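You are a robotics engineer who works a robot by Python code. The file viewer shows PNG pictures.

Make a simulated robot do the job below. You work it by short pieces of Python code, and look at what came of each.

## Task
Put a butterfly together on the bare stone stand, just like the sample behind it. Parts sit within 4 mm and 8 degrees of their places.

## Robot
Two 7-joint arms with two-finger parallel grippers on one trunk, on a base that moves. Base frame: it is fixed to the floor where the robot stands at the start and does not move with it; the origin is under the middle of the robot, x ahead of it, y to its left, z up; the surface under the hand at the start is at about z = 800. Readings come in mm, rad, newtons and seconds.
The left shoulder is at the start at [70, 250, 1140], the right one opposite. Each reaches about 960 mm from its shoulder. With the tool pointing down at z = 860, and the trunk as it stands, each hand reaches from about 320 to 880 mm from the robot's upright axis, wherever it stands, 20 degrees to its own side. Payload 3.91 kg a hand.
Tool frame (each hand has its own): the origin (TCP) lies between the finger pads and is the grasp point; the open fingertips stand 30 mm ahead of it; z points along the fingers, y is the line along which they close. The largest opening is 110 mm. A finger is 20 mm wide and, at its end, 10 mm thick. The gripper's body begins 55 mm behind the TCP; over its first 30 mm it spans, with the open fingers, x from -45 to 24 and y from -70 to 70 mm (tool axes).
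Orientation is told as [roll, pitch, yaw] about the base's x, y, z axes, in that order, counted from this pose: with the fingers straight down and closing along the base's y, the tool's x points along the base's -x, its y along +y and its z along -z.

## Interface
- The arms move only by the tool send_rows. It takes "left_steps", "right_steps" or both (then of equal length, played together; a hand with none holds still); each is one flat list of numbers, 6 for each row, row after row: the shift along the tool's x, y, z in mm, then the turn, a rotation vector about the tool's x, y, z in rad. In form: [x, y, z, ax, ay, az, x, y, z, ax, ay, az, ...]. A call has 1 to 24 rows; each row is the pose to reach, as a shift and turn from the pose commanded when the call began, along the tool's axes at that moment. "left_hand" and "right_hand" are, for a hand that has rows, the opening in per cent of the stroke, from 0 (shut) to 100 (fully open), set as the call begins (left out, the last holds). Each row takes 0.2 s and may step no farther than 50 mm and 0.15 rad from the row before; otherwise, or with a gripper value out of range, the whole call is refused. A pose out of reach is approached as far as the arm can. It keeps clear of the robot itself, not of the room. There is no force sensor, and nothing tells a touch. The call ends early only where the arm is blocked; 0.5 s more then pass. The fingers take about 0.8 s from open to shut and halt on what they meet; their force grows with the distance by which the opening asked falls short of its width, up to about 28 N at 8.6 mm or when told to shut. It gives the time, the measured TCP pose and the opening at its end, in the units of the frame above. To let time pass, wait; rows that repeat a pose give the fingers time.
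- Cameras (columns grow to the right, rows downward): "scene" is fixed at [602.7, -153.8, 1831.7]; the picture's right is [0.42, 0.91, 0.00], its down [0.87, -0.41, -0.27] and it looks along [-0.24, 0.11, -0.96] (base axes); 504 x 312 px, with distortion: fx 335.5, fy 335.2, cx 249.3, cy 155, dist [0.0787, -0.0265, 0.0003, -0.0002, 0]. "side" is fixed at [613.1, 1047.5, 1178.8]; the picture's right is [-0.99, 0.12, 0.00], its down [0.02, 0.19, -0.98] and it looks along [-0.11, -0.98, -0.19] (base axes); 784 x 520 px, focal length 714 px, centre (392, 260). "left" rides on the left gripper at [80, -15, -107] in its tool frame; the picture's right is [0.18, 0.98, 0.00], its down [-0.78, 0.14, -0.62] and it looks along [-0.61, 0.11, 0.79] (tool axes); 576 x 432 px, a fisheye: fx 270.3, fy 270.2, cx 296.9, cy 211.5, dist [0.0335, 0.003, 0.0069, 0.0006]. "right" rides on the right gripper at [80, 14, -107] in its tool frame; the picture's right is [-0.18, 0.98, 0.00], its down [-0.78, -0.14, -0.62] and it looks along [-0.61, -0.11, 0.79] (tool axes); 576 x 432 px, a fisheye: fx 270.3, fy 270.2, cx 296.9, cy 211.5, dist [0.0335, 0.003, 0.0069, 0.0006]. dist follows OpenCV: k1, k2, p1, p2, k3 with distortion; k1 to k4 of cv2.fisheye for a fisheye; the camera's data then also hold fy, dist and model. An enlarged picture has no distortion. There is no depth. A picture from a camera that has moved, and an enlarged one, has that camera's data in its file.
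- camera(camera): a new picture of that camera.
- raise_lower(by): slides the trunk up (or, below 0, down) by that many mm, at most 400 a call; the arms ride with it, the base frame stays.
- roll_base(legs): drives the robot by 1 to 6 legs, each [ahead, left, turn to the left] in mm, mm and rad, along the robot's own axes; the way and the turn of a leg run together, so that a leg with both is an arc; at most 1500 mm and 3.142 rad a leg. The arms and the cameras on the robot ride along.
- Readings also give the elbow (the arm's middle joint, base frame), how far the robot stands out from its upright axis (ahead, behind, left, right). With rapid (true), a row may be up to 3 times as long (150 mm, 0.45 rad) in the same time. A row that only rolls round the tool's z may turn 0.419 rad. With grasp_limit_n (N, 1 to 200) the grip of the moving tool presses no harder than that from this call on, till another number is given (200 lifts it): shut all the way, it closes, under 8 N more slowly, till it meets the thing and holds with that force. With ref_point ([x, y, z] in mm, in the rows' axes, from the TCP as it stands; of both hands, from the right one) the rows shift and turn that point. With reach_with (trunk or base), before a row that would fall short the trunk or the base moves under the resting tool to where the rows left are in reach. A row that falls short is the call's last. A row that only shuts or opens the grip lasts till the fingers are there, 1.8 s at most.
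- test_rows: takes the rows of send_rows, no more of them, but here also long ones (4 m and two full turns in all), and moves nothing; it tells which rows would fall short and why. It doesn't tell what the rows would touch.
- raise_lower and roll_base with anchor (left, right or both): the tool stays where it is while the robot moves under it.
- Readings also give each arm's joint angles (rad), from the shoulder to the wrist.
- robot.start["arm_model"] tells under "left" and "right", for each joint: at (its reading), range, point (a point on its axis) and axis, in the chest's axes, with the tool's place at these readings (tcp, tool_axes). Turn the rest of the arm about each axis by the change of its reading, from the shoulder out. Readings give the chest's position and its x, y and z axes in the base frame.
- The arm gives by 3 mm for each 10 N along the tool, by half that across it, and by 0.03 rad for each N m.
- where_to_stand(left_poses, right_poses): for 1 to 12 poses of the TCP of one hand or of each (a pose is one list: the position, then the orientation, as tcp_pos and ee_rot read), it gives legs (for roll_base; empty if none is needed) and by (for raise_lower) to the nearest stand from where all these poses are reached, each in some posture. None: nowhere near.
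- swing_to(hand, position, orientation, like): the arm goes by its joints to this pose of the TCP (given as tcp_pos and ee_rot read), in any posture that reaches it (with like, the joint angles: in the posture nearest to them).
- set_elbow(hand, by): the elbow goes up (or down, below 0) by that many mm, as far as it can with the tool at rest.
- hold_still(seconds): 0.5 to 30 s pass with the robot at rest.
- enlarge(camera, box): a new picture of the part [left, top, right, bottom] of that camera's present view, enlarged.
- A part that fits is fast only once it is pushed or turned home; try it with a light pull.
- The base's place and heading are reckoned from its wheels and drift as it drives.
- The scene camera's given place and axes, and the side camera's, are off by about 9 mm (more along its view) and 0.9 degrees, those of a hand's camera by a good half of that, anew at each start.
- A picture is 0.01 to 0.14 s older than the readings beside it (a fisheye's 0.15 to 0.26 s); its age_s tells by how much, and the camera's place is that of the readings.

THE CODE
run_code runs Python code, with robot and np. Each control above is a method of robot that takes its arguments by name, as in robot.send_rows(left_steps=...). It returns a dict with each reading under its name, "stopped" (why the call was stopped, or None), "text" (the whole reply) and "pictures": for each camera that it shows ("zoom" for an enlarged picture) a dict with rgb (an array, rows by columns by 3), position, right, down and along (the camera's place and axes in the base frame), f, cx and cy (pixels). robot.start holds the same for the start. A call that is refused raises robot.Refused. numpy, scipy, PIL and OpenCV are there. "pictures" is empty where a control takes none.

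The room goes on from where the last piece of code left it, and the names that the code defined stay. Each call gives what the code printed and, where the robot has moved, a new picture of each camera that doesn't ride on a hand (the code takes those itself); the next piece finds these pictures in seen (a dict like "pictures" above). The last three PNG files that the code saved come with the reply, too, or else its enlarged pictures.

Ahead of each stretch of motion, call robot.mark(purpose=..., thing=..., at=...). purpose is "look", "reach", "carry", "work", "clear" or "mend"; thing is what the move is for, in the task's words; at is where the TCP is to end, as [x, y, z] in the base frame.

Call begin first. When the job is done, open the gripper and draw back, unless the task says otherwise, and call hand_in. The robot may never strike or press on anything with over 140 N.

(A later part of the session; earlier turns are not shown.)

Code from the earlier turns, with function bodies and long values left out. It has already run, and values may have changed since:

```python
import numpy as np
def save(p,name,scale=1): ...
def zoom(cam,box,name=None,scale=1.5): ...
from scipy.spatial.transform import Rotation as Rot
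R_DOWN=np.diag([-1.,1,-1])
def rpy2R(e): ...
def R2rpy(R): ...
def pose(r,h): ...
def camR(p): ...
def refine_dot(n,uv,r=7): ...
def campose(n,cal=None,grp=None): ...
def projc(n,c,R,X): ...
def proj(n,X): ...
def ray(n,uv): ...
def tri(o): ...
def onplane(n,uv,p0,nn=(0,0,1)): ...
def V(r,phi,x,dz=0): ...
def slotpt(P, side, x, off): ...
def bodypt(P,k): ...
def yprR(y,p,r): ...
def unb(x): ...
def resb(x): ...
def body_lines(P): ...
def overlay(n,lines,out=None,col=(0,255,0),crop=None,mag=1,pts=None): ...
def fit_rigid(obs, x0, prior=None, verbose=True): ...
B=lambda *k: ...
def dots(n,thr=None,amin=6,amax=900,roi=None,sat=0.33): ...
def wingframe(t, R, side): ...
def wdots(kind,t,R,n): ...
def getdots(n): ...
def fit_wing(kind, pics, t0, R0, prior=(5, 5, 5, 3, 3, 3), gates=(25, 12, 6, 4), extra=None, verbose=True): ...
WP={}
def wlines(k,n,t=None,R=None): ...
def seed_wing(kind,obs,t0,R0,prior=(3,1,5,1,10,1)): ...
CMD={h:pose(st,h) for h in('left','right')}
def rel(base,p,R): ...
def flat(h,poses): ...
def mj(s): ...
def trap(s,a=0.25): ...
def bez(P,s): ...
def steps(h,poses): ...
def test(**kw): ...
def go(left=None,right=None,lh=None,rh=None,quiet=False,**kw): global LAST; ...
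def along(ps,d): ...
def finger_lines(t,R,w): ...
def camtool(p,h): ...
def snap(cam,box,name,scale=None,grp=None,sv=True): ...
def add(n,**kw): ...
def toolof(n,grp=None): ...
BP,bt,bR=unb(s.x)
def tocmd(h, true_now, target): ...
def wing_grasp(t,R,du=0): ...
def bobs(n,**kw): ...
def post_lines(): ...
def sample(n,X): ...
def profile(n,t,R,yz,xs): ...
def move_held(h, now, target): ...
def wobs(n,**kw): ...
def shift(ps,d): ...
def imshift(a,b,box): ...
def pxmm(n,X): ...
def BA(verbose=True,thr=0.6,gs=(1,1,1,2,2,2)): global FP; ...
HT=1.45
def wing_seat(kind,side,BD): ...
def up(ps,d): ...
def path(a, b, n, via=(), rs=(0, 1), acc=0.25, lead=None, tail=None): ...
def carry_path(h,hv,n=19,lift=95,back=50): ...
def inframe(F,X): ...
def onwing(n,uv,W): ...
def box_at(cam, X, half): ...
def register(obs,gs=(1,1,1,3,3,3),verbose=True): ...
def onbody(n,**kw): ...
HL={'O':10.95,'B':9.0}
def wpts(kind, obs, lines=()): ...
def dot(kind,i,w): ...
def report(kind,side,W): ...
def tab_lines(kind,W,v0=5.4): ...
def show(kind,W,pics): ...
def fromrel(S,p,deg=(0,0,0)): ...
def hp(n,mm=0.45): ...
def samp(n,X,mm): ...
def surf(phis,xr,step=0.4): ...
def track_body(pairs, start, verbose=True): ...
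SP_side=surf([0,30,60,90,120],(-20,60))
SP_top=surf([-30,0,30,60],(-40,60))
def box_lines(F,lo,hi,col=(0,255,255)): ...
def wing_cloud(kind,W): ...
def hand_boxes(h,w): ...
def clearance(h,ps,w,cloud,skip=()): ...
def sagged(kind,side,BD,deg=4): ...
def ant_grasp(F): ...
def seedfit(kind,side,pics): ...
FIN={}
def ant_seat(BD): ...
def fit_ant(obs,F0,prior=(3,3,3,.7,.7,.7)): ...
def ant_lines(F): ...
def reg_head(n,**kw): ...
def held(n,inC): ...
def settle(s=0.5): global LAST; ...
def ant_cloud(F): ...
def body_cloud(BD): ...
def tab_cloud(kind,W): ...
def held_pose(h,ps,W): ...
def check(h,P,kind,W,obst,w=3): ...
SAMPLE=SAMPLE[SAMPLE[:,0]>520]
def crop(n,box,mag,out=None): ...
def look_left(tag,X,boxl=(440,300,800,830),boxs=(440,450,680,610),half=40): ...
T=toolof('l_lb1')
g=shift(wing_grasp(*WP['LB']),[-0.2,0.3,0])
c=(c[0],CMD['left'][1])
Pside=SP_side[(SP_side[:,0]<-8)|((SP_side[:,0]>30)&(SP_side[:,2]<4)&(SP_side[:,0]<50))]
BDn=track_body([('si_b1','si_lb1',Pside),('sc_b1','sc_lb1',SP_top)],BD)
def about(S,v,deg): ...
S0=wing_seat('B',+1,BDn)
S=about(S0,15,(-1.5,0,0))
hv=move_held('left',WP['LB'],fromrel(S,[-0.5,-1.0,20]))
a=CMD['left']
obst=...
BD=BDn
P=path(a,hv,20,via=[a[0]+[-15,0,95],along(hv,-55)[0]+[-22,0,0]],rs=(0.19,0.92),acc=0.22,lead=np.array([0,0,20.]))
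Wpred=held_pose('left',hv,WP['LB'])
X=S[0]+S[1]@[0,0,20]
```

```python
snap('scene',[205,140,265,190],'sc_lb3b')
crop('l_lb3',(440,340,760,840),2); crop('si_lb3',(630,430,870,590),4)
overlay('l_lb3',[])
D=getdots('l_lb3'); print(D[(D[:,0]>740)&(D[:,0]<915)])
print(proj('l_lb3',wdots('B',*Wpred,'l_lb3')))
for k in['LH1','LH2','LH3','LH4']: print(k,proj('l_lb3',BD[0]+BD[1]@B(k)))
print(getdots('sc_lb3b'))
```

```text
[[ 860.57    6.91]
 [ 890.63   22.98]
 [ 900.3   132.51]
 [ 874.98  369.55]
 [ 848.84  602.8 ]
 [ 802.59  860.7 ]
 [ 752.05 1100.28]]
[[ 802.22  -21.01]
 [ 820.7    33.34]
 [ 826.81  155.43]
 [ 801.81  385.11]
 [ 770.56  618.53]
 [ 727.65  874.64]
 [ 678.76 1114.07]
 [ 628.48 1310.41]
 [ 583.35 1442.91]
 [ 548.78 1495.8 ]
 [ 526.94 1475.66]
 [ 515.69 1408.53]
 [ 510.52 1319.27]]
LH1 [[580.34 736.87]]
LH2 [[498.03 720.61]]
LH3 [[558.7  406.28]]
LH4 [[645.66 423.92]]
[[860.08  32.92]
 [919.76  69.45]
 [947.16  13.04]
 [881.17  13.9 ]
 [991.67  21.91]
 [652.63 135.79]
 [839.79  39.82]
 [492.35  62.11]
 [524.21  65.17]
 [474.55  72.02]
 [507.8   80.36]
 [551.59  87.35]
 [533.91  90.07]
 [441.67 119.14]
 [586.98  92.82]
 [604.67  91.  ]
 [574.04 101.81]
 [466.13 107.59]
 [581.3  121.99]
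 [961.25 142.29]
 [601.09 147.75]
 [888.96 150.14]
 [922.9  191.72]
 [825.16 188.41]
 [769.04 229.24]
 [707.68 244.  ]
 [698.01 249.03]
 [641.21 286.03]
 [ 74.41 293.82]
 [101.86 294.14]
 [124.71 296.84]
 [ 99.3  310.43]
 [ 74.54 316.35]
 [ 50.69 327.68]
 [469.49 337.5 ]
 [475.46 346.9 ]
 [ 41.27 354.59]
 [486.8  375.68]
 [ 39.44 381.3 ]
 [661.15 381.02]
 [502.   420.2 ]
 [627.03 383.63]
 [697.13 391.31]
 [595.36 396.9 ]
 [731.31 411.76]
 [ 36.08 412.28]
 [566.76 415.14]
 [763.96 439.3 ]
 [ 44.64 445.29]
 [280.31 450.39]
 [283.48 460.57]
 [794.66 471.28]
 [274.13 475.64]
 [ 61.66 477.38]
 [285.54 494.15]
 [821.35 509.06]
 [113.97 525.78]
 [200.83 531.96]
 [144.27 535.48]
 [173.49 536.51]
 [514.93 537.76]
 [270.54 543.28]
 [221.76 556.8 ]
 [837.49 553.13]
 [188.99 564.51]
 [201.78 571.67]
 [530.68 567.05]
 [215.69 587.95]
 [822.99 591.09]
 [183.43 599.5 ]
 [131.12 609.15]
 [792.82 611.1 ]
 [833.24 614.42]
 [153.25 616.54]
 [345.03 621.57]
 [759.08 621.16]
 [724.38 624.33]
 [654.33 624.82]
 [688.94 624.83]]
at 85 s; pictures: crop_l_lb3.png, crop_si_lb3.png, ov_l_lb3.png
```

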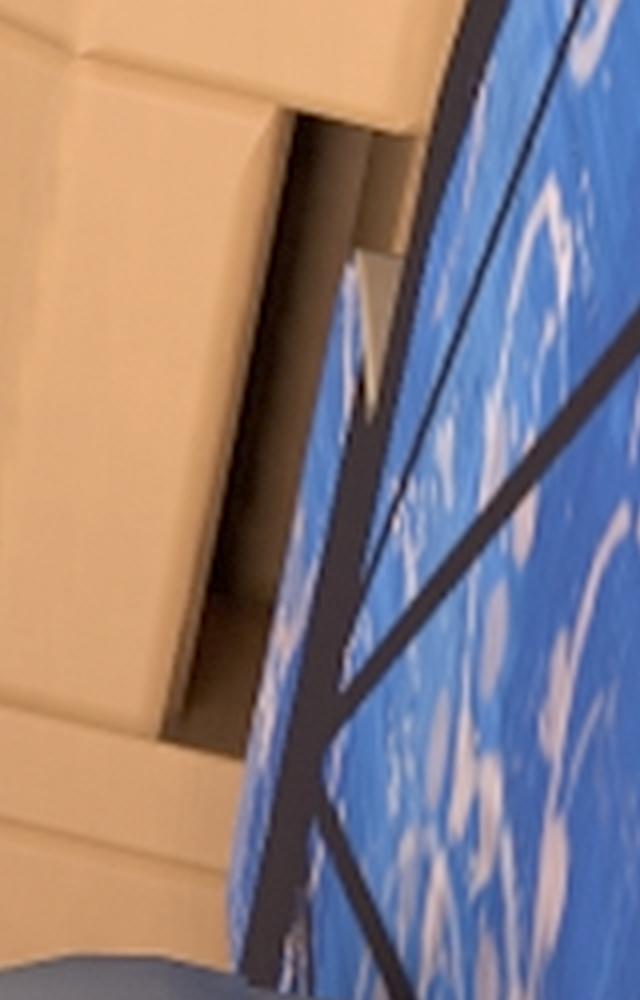

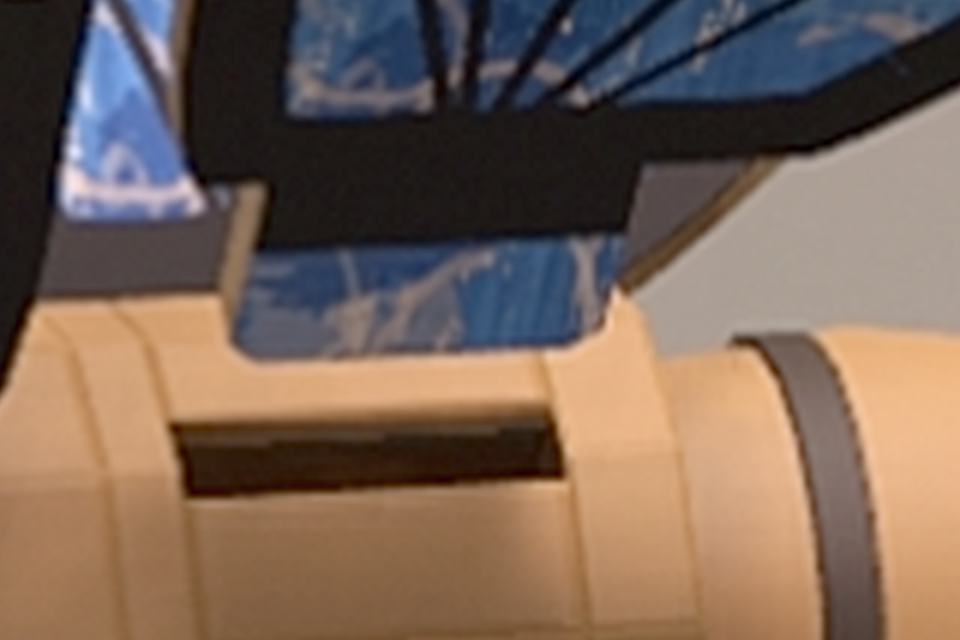

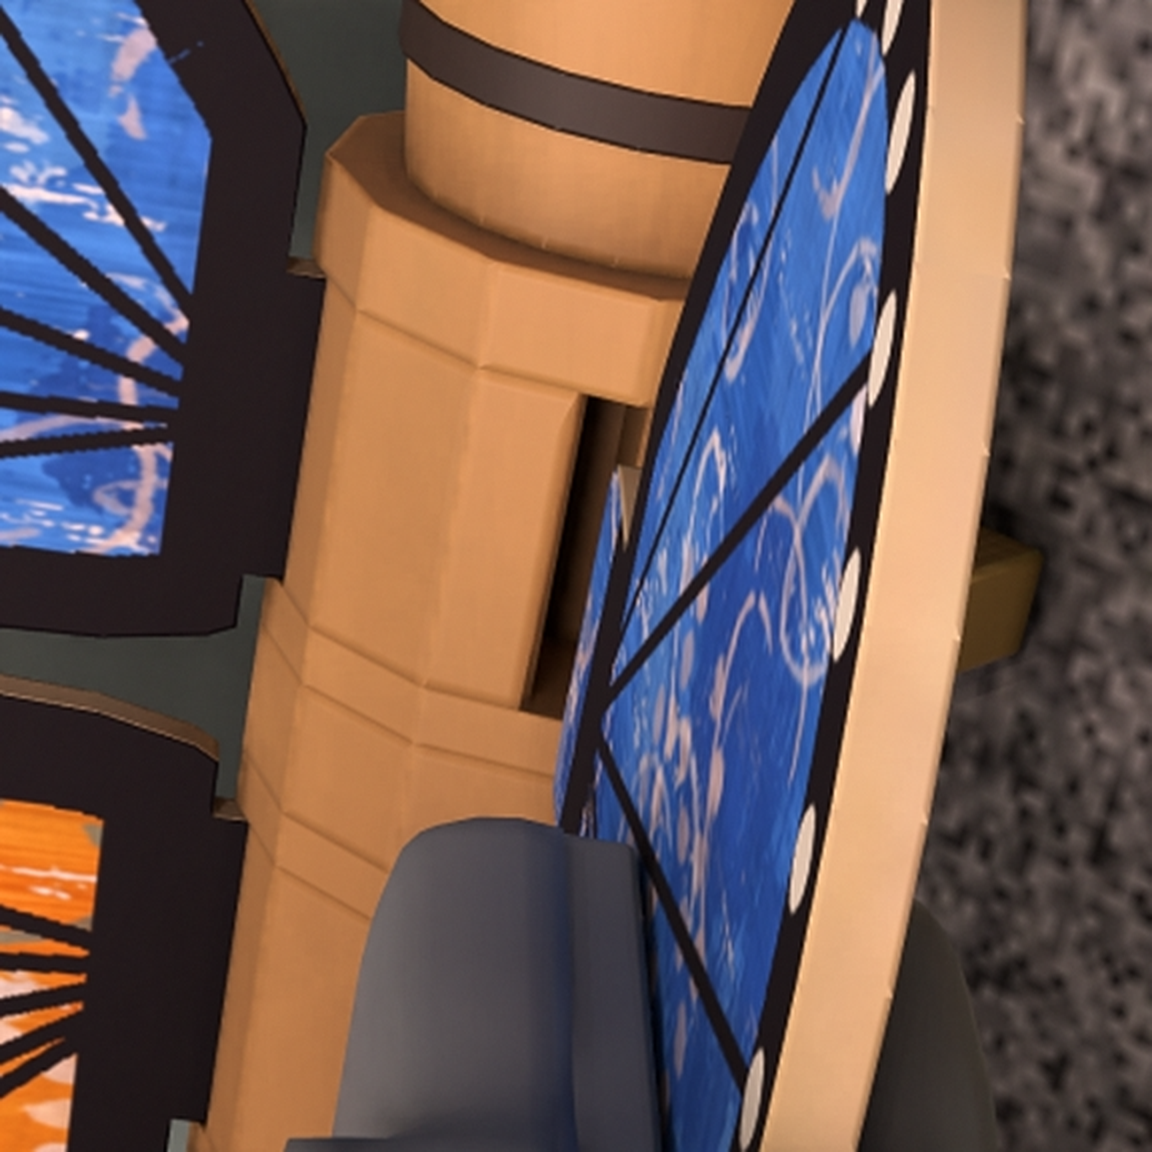

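```python
register(onbody('l_lb3',LH3=(578.5,393),LH2=(520,710),T_h0_15=(479,367),T_h1_15=(422,685),T_h0_m15=(358,310),T_h1_m15=(312,628),T_xt0_15=(493,262),T_xt0_45=(657,301),T_xt0_m15=(372,205),T_f0_m15=(273,861)))
hl=HL['B']
ex=wpts('B',[('l_lb3',(-hl,-HT,6.8),(618,465)),('l_lb3',(-hl,-HT,19.5),(625.5,551)),('l_lb3',(hl-1.2,-HT,5.4),(554.5,782.5)),
  ('si_lb3',(hl,HT,19.5),(697,475.8)),('si_lb3',(hl-1.2,HT,5.4),(693.8,520.3)),('si_lb3',(-hl+1.2,HT,5.4),(773.8,515.8)),('si_lb3',(-hl,HT,19.5),(791.3,471.3)),('si_lb3',(-hl,HT,6.8),(781.3,510.5))]
  +[('l_lb3',dot('B',i,-HT),uv) for i,uv in((2,(900.3,132.5)),(3,(881,348)),(4,(847,604)),(5,(802.6,860)),(6,(753,1100)))],
  [('l_lb3',(-hl,-HT,5.4),(hl,-HT,5.4),(585,605))])
W=fit_wing('B',[],*fromrel(Wpred,[0,2,1]),gates=(14,),extra=ex)[:2]; report('B',1,W); print(ex(*W))
e=rel(S,*W); print('rel S',e[:3],np.degrees(e[3:]),[inframe(S,W[0]+W[1]@[u,0,5.4]) for u in(-hl,hl)])
show('B',W,['l_lb3','si_lb3','sc_lb3b'])
```

```text
reg [ 0.74 -0.6   0.4   1.17 -1.16  0.42] [(-5.0, 1.0), (-8.0, -0.0), (-3.0, 2.0), (-2.0, 0.0), (4.0, 2.0), (1.0, -3.0), (3.0, -3.0), (-1.0, -1.0), (7.0, -2.0), (3.0, 3.0)]
B t [ 400.12 -122.71  898.55] ypr [  2.83   0.58 -39.73] dx [-0.18 -0.15  0.75  0.36 -0.5   0.27]
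origin [-0.68  1.03 21.72] deg [-1.14 -0.5   0.27] tip corners [array([-9.73,  1.09, 27.04]), array([ 8.27,  1.18, 27.2 ])]
[ -1.51   1.89  -1.05   3.85   0.07 -12.26   0.52  -0.07  -0.22   0.88   0.94   1.35   0.77  -0.11   0.78   1.8    1.18  -1.89  -1.47   7.39   0.11  -3.
   0.4   -0.15  -0.3    2.58   0.23]
rel S [-0.68  0.85 21.75] [ 0.36 -0.5   0.27] [array([-9.73,  0.78, 27.07]), array([ 8.27,  0.86, 27.22])]
at 85 s; pictures: ov_l_lb3.png, ov_si_lb3.png, ov_sc_lb3b.png
```

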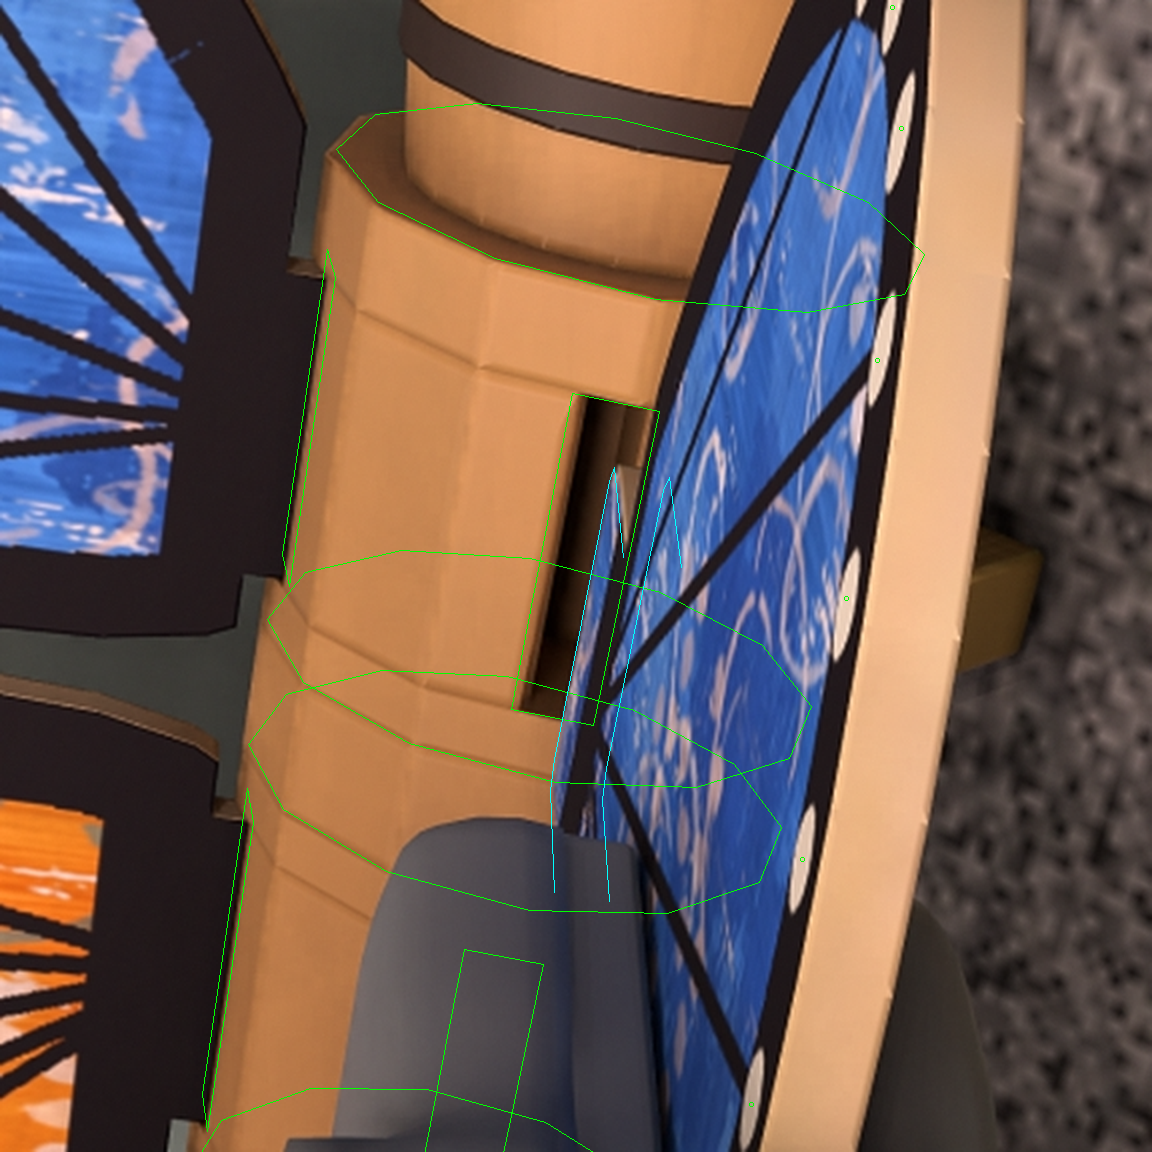

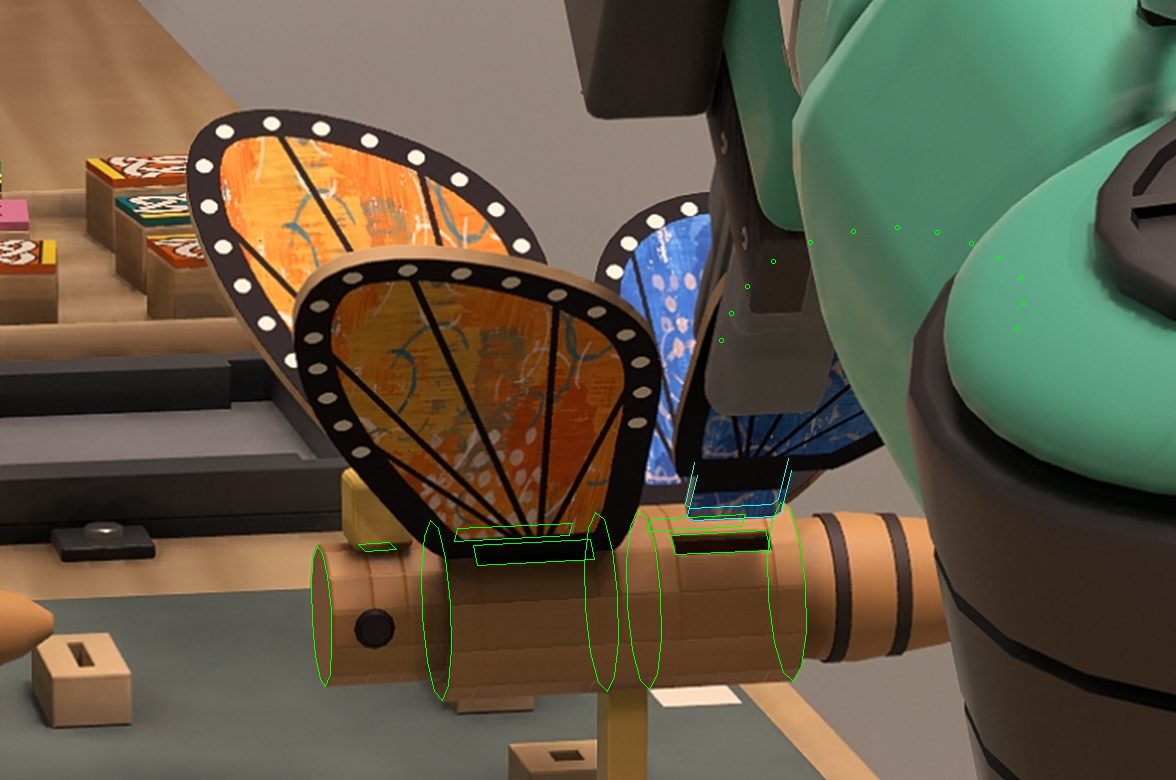

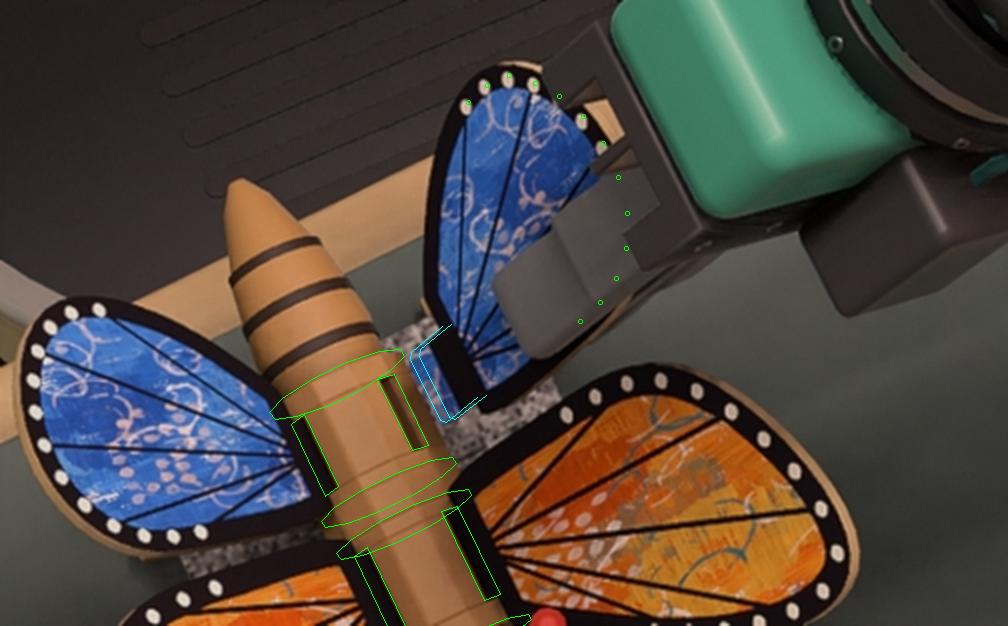

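```python
c=shift(CMD['left'],S[1]@[0.45,-0.7,-9.2])
go(left=path(CMD['left'],c,3)+[c,c])
look_left('lb4',X,boxl=(440,300,760,830),boxs=(630,450,870,610))
overlay('l_lb4',[])
```

```text
left pos [400.3 -81.4 954.7] rpy [-39.99   0.8    2.46] err(tool) [ 1.85 -3.15  0.06] [-0.11 -0.1  -0.13] w 2.1 q [ 1.21  0.44 -1.33  2.2   1.24 -1.13  1.75]
at 86 s; pictures: scene, side, crop_l_lb4.png, crop_si_lb4.png, ov_l_lb4.png
```

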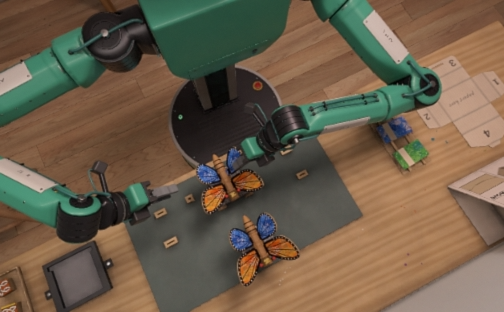

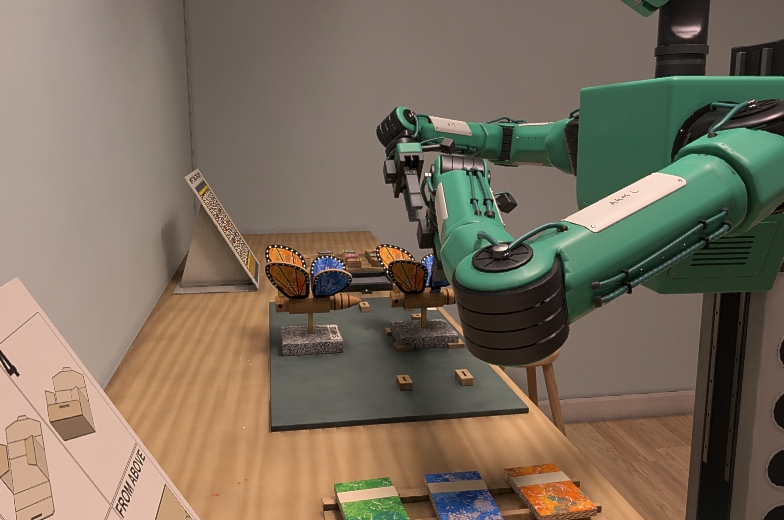

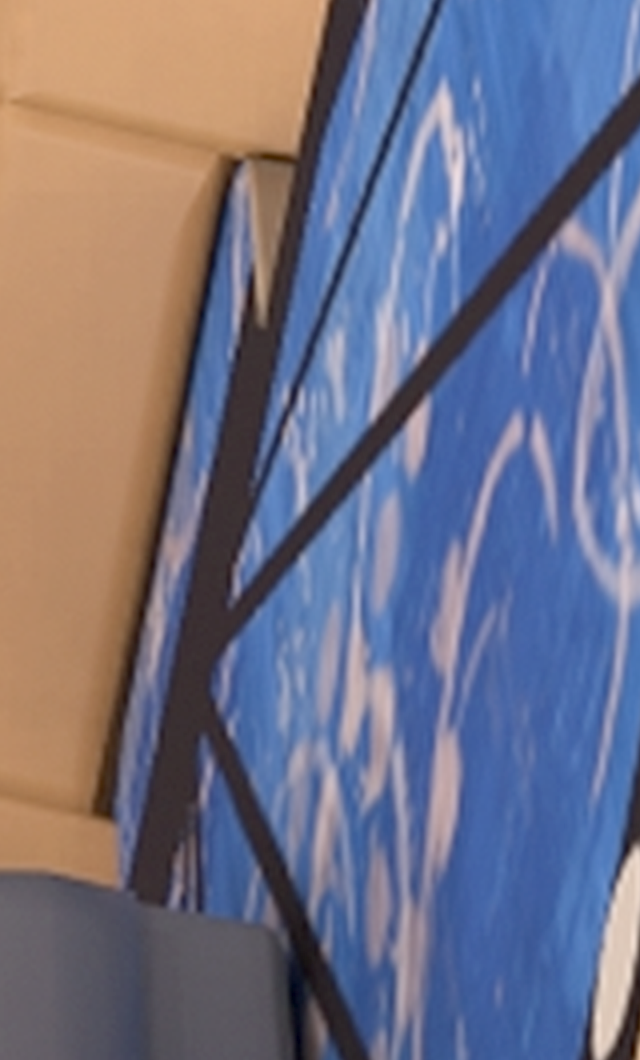

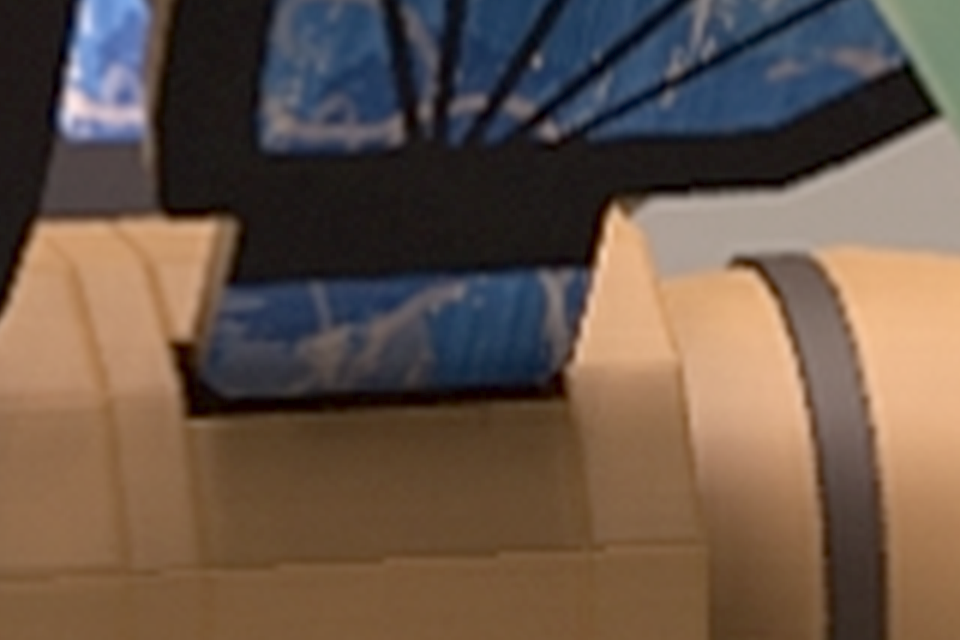

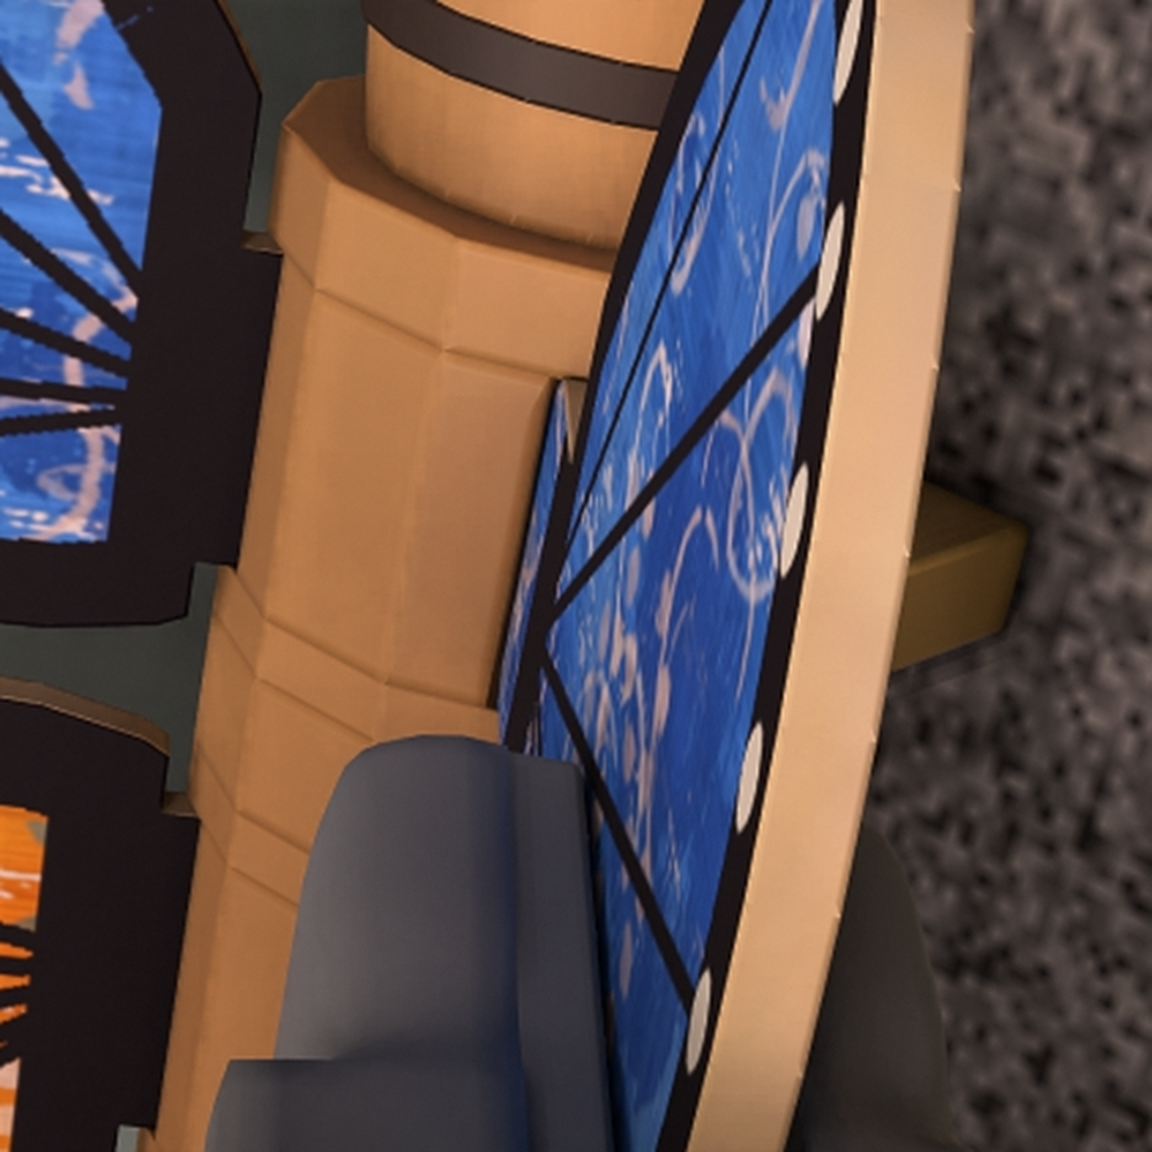

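```python
register(onbody('l_lb4',LH3=(552.5,376),LH2=(485,707.5),T_h0_15=(442,350),T_h1_15=(383,682),T_h0_m15=(316,290),T_h1_m15=(266,619),T_xt0_15=(458,239),T_xt0_m15=(330,180),T_f0_m15=(226,864)))
ex=wpts('B',[('l_lb4',(-hl,-HT,6.8),(563.5,378.5)),('l_lb4',(-hl,-HT,19.5),(571,464)),
  ('si_lb4',(hl,HT,19.5),(690,504.5)),('si_lb4',(hl-1.2,HT,5.4),(685.5,549.5)),('si_lb4',(-hl+1.2,HT,5.4),(767,545.5)),('si_lb4',(-hl,HT,19.5),(783,500))]
  +[('l_lb4',dot('B',i,-HT),uv) for i,uv in((3,(829,262)),(4,(794,520)),(5,(749,778)),(6,(699,1020)))],
  [('l_lb4',(-hl,-HT,5.4),(hl,-HT,5.4),(530,520)),('l_lb4',(-hl,-HT,5.4),(hl,-HT,5.4),(500,680))])
W=fit_wing('B',[],*fromrel(S,[0,0,12.5]),gates=(14,),extra=ex)[:2]; report('B',1,W); print(ex(*W))
e=rel(S,*W); print('rel S',e[:3],np.degrees(e[3:]),[inframe(S,W[0]+W[1]@[u,0,5.4]) for u in(-hl,hl)])
show('B',W,['l_lb4'])
overlay('si_lb4',[BD[0]+l@BD[1].T for l in body_lines(BP)]+tab_lines('B',W),crop=(630,450,870,610),mag=4)
```

```text
reg [ 1.2   0.44 -0.5   2.45 -1.74 -1.46] [(-10.0, 3.0), (-8.0, 0.0), (-2.0, 2.0), (-2.0, -0.0), (3.0, 1.0), (1.0, -2.0), (3.0, -3.0), (7.0, -3.0), (2.0, 1.0)]
B t [ 400.08 -130.17  891.23] ypr [  2.51   0.55 -39.64] dx [-0.91 -0.13 -1.16  0.46 -0.32  0.01]
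origin [-0.91 -0.23 11.35] deg [-1.04 -0.32  0.01] tip corners [array([-9.94, -0.13, 16.7 ]), array([ 8.06, -0.13, 16.79])]
[-0.57 -0.16 -0.33  2.67  0.29  0.32  1.08  0.36  0.43  0.48  1.24  0.4  -0.57  3.99  0.79 -5.48  0.53 -1.64 -0.81  1.89  0.6  -0.61]
rel S [-0.91 -0.13 11.34] [ 0.46 -0.32  0.01] [array([-9.94, -0.18, 16.69]), array([ 8.06, -0.17, 16.79])]
at 86 s; pictures: ov_l_lb4.png, ov_si_lb4.png
```

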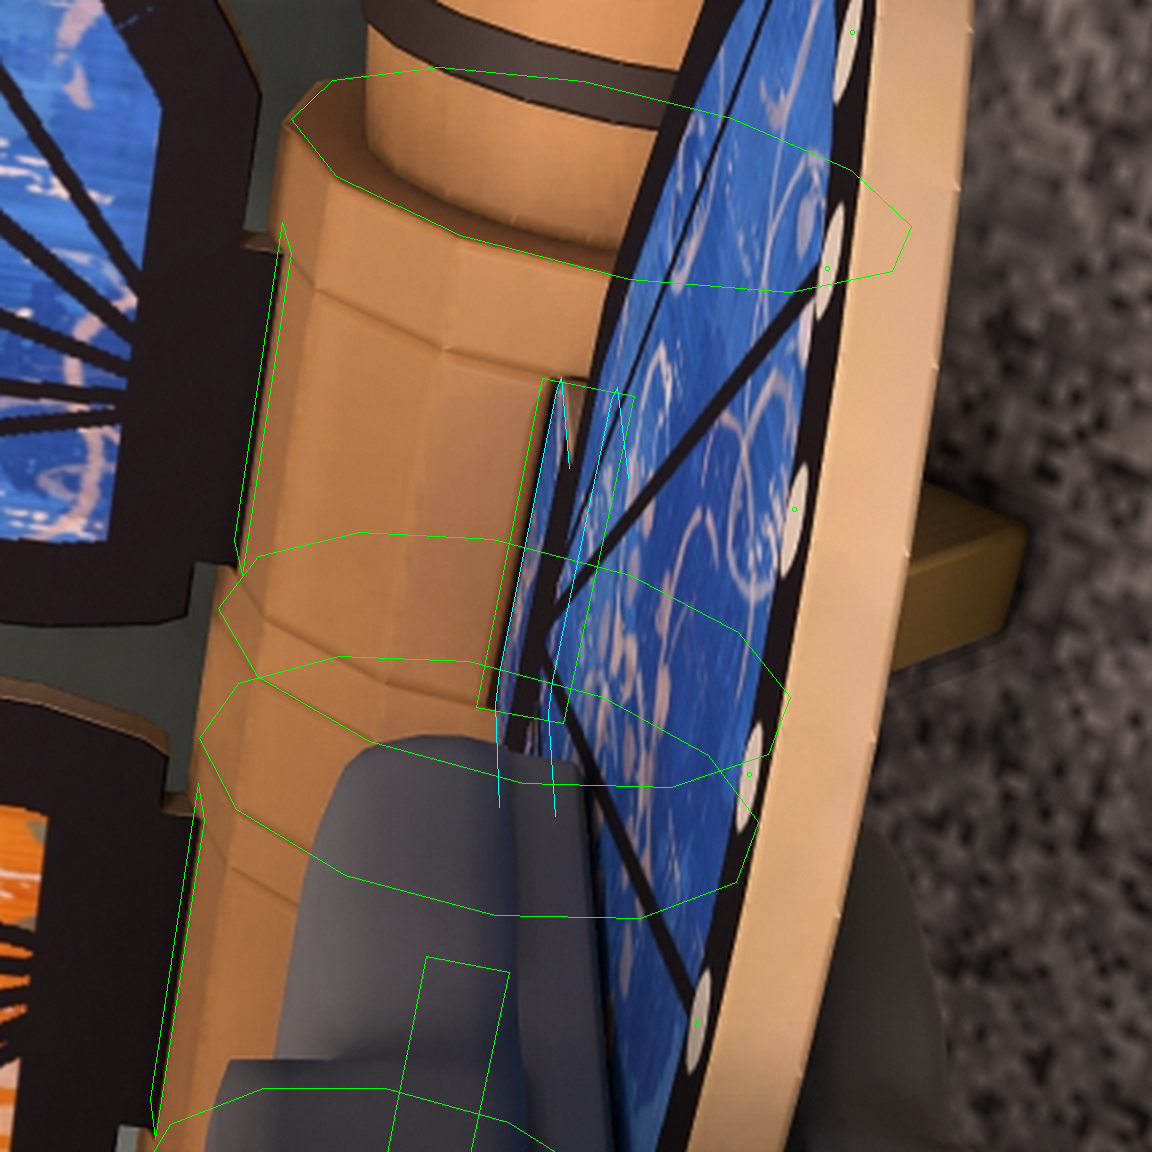

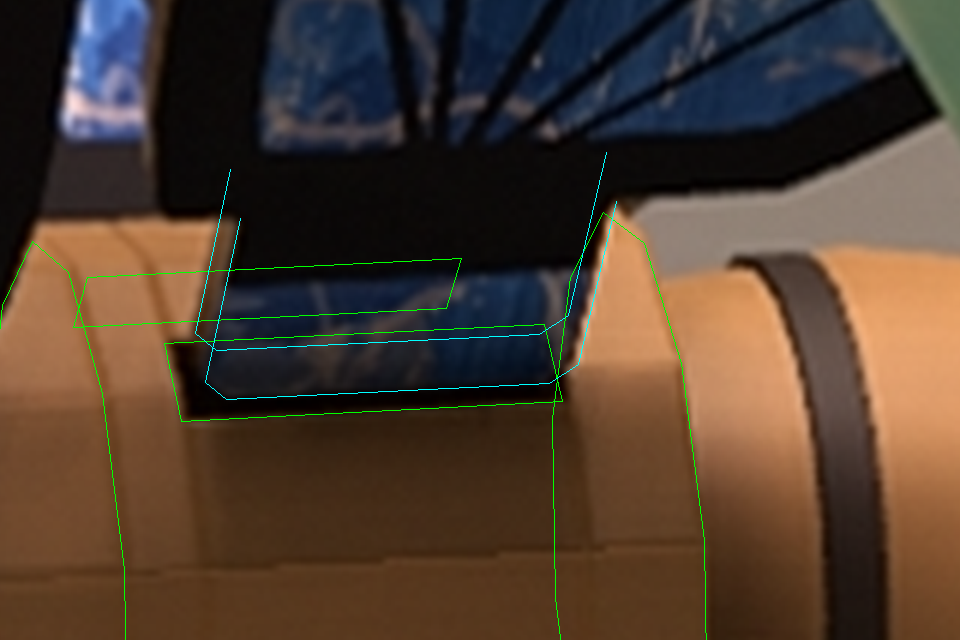

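```python
cW=shift(CMD['left'],S[1]@[0.55,0.35,-11.35])
robot.mark(purpose='work',thing='left hind (blue) wing',at=[float(v) for v in wing_grasp(*S)[0].round(0)])
go(left=[along(cW,-10.8),along(cW,-8.5),along(cW,-6),along(cW,-5.5),along(cW,-5.5)])
look_left('lb5',X,boxl=(440,300,760,830),boxs=(630,450,870,610))
W2=fit_wing('O',['si_lb3','sc_lb3'],*FIN['LO'],prior=(1,1,2,3,3,3),gates=(12,6,4))[:2]; FIN['LO']=W2
W3=fit_wing('O',['si_lb5','sc_lb5'],*FIN['LO'],prior=(1,1,2,3,3,3),gates=(12,6,4))[:2]; print(rel(W2,*W3)*[1,1,1,57.3,57.3,57.3])
overlay('si_lb5',[BD[0]+l@BD[1].T for l in body_lines(BP)]+tab_lines('B',up(S,5.5)),crop=(630,450,870,610),mag=4)
```

```text
left pos [402.3 -84.6 949.7] rpy [-39.99   0.8    2.46] err(tool) [ 0.46 -2.8   0.13] [-0.11 -0.1  -0.13] w 2.1 q [ 1.21  0.43 -1.35  2.19  1.23 -1.12  1.75]
O t [ 437.19 -136.78  881.93] ypr [  2.6    1.02 -43.78] dx [-0.09 -0.43  0.13 -0.26 -0.06  0.01]
    si_lb3 16 mean [-0.84  0.12] rms 0.93
    sc_lb3 16 mean [-0.3  -1.58] rms 1.64
O t [ 437.33 -136.57  881.79] ypr [  3.48   1.7  -43.23] dx [ 0.15  0.25  0.05  0.53 -0.11  1.1 ]
    si_lb5 16 mean [-0.81  0.11] rms 0.89
    sc_lb5 16 mean [-0.3  -1.54] rms 1.6
[ 0.15  0.25  0.05  0.53 -0.11  1.1 ]
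at 87 s; pictures: scene, side, crop_l_lb5.png, crop_si_lb5.png, ov_si_lb5.png
```

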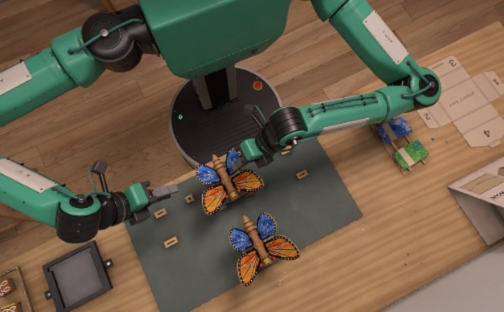

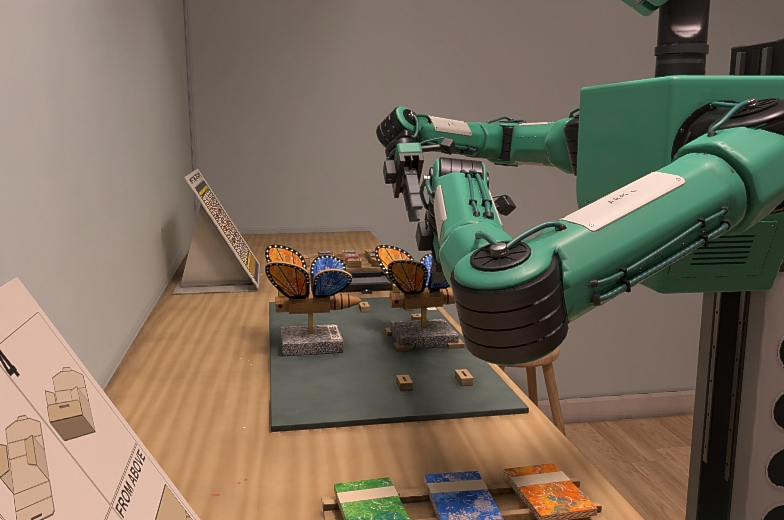

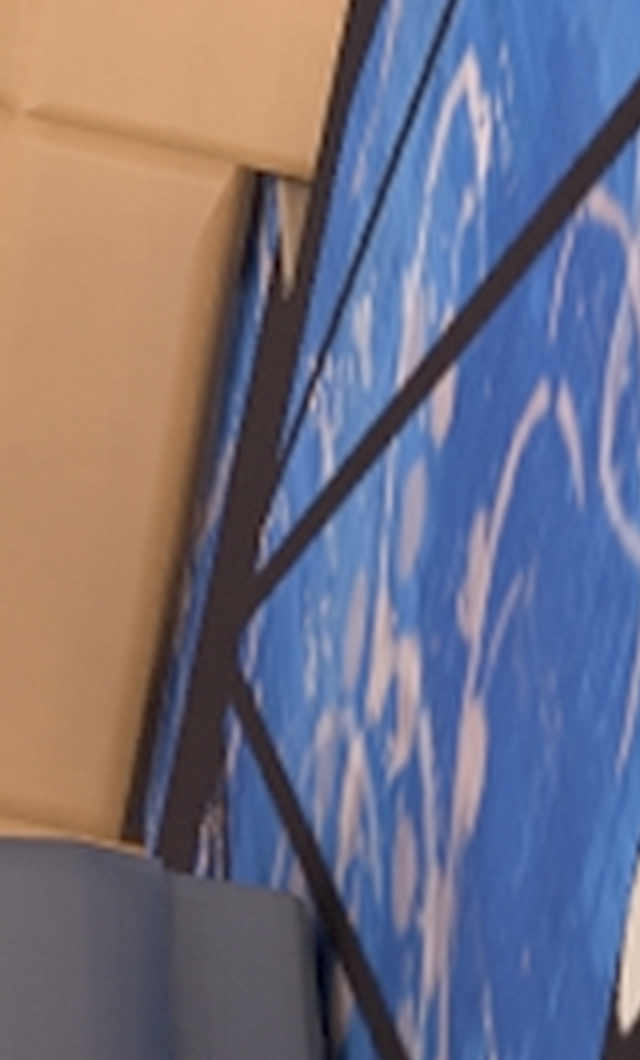

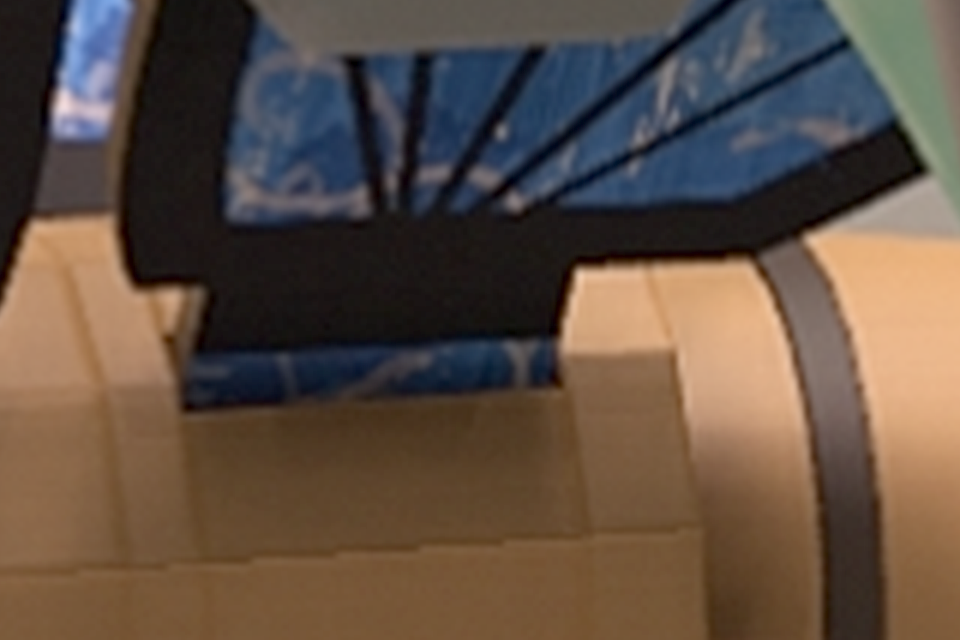

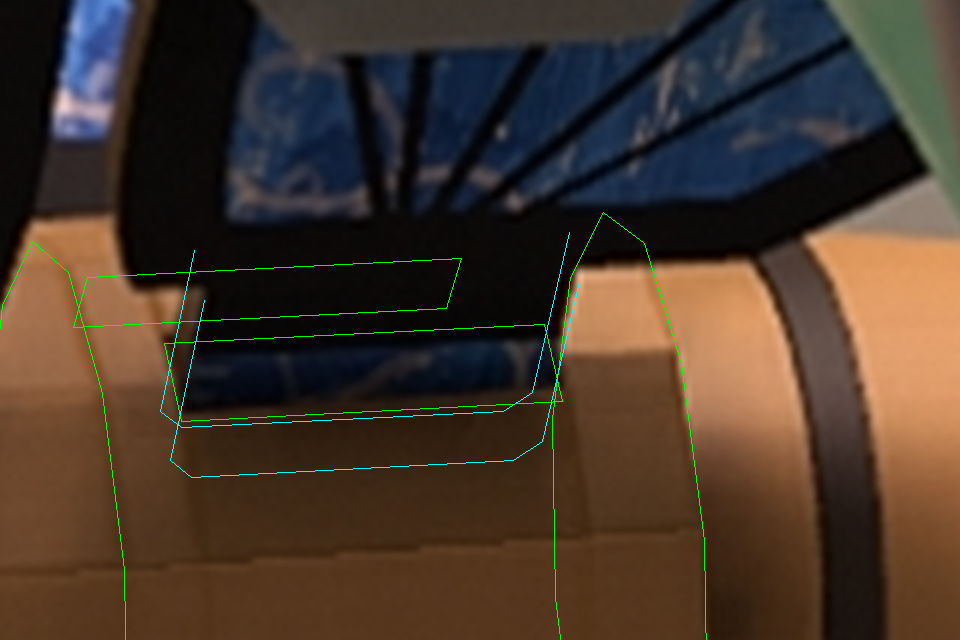

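```python
cW=shift(cW,S[1]@[-0.15,0.6,0])
go(left=[along(cW,-3),along(cW,0),along(cW,2),along(cW,3.2),along(cW,3.2)])
look_left('lb6',X,boxl=(440,300,760,830),boxs=(630,450,870,610))
W3=fit_wing('O',['si_lb6','sc_lb6'],*FIN['LO'],prior=(1,1,2,3,3,3),gates=(12,6,4))[:2]; print(rel(W2,*W3)*[1,1,1,57.3,57.3,57.3])
overlay('si_lb6',[BD[0]+l@BD[1].T for l in body_lines(BP)]+tab_lines('B',up(S,0)),crop=(630,450,870,610),mag=4)
```

```text
left pos [402.1 -87.7 943.5] rpy [-40.28   0.57   2.58] err(tool) [ 0.55 -1.76 -1.84] [ 0.18 -0.34 -0.07] w 2.1 q [ 1.2   0.43 -1.36  2.18  1.21 -1.11  1.75]
O t [ 437.22 -136.58  882.14] ypr [  3.14   0.04 -44.86] dx [ 0.04 -0.    0.29 -1.09 -1.08 -0.3 ]
    si_lb6 16 mean [-0.84  0.11] rms 0.91
    sc_lb6 16 mean [-0.31 -1.67] rms 1.73
[ 0.04 -0.    0.29 -1.09 -1.08 -0.3 ]
at 89 s; pictures: scene, side, crop_l_lb6.png, crop_si_lb6.png, ov_si_lb6.png
```

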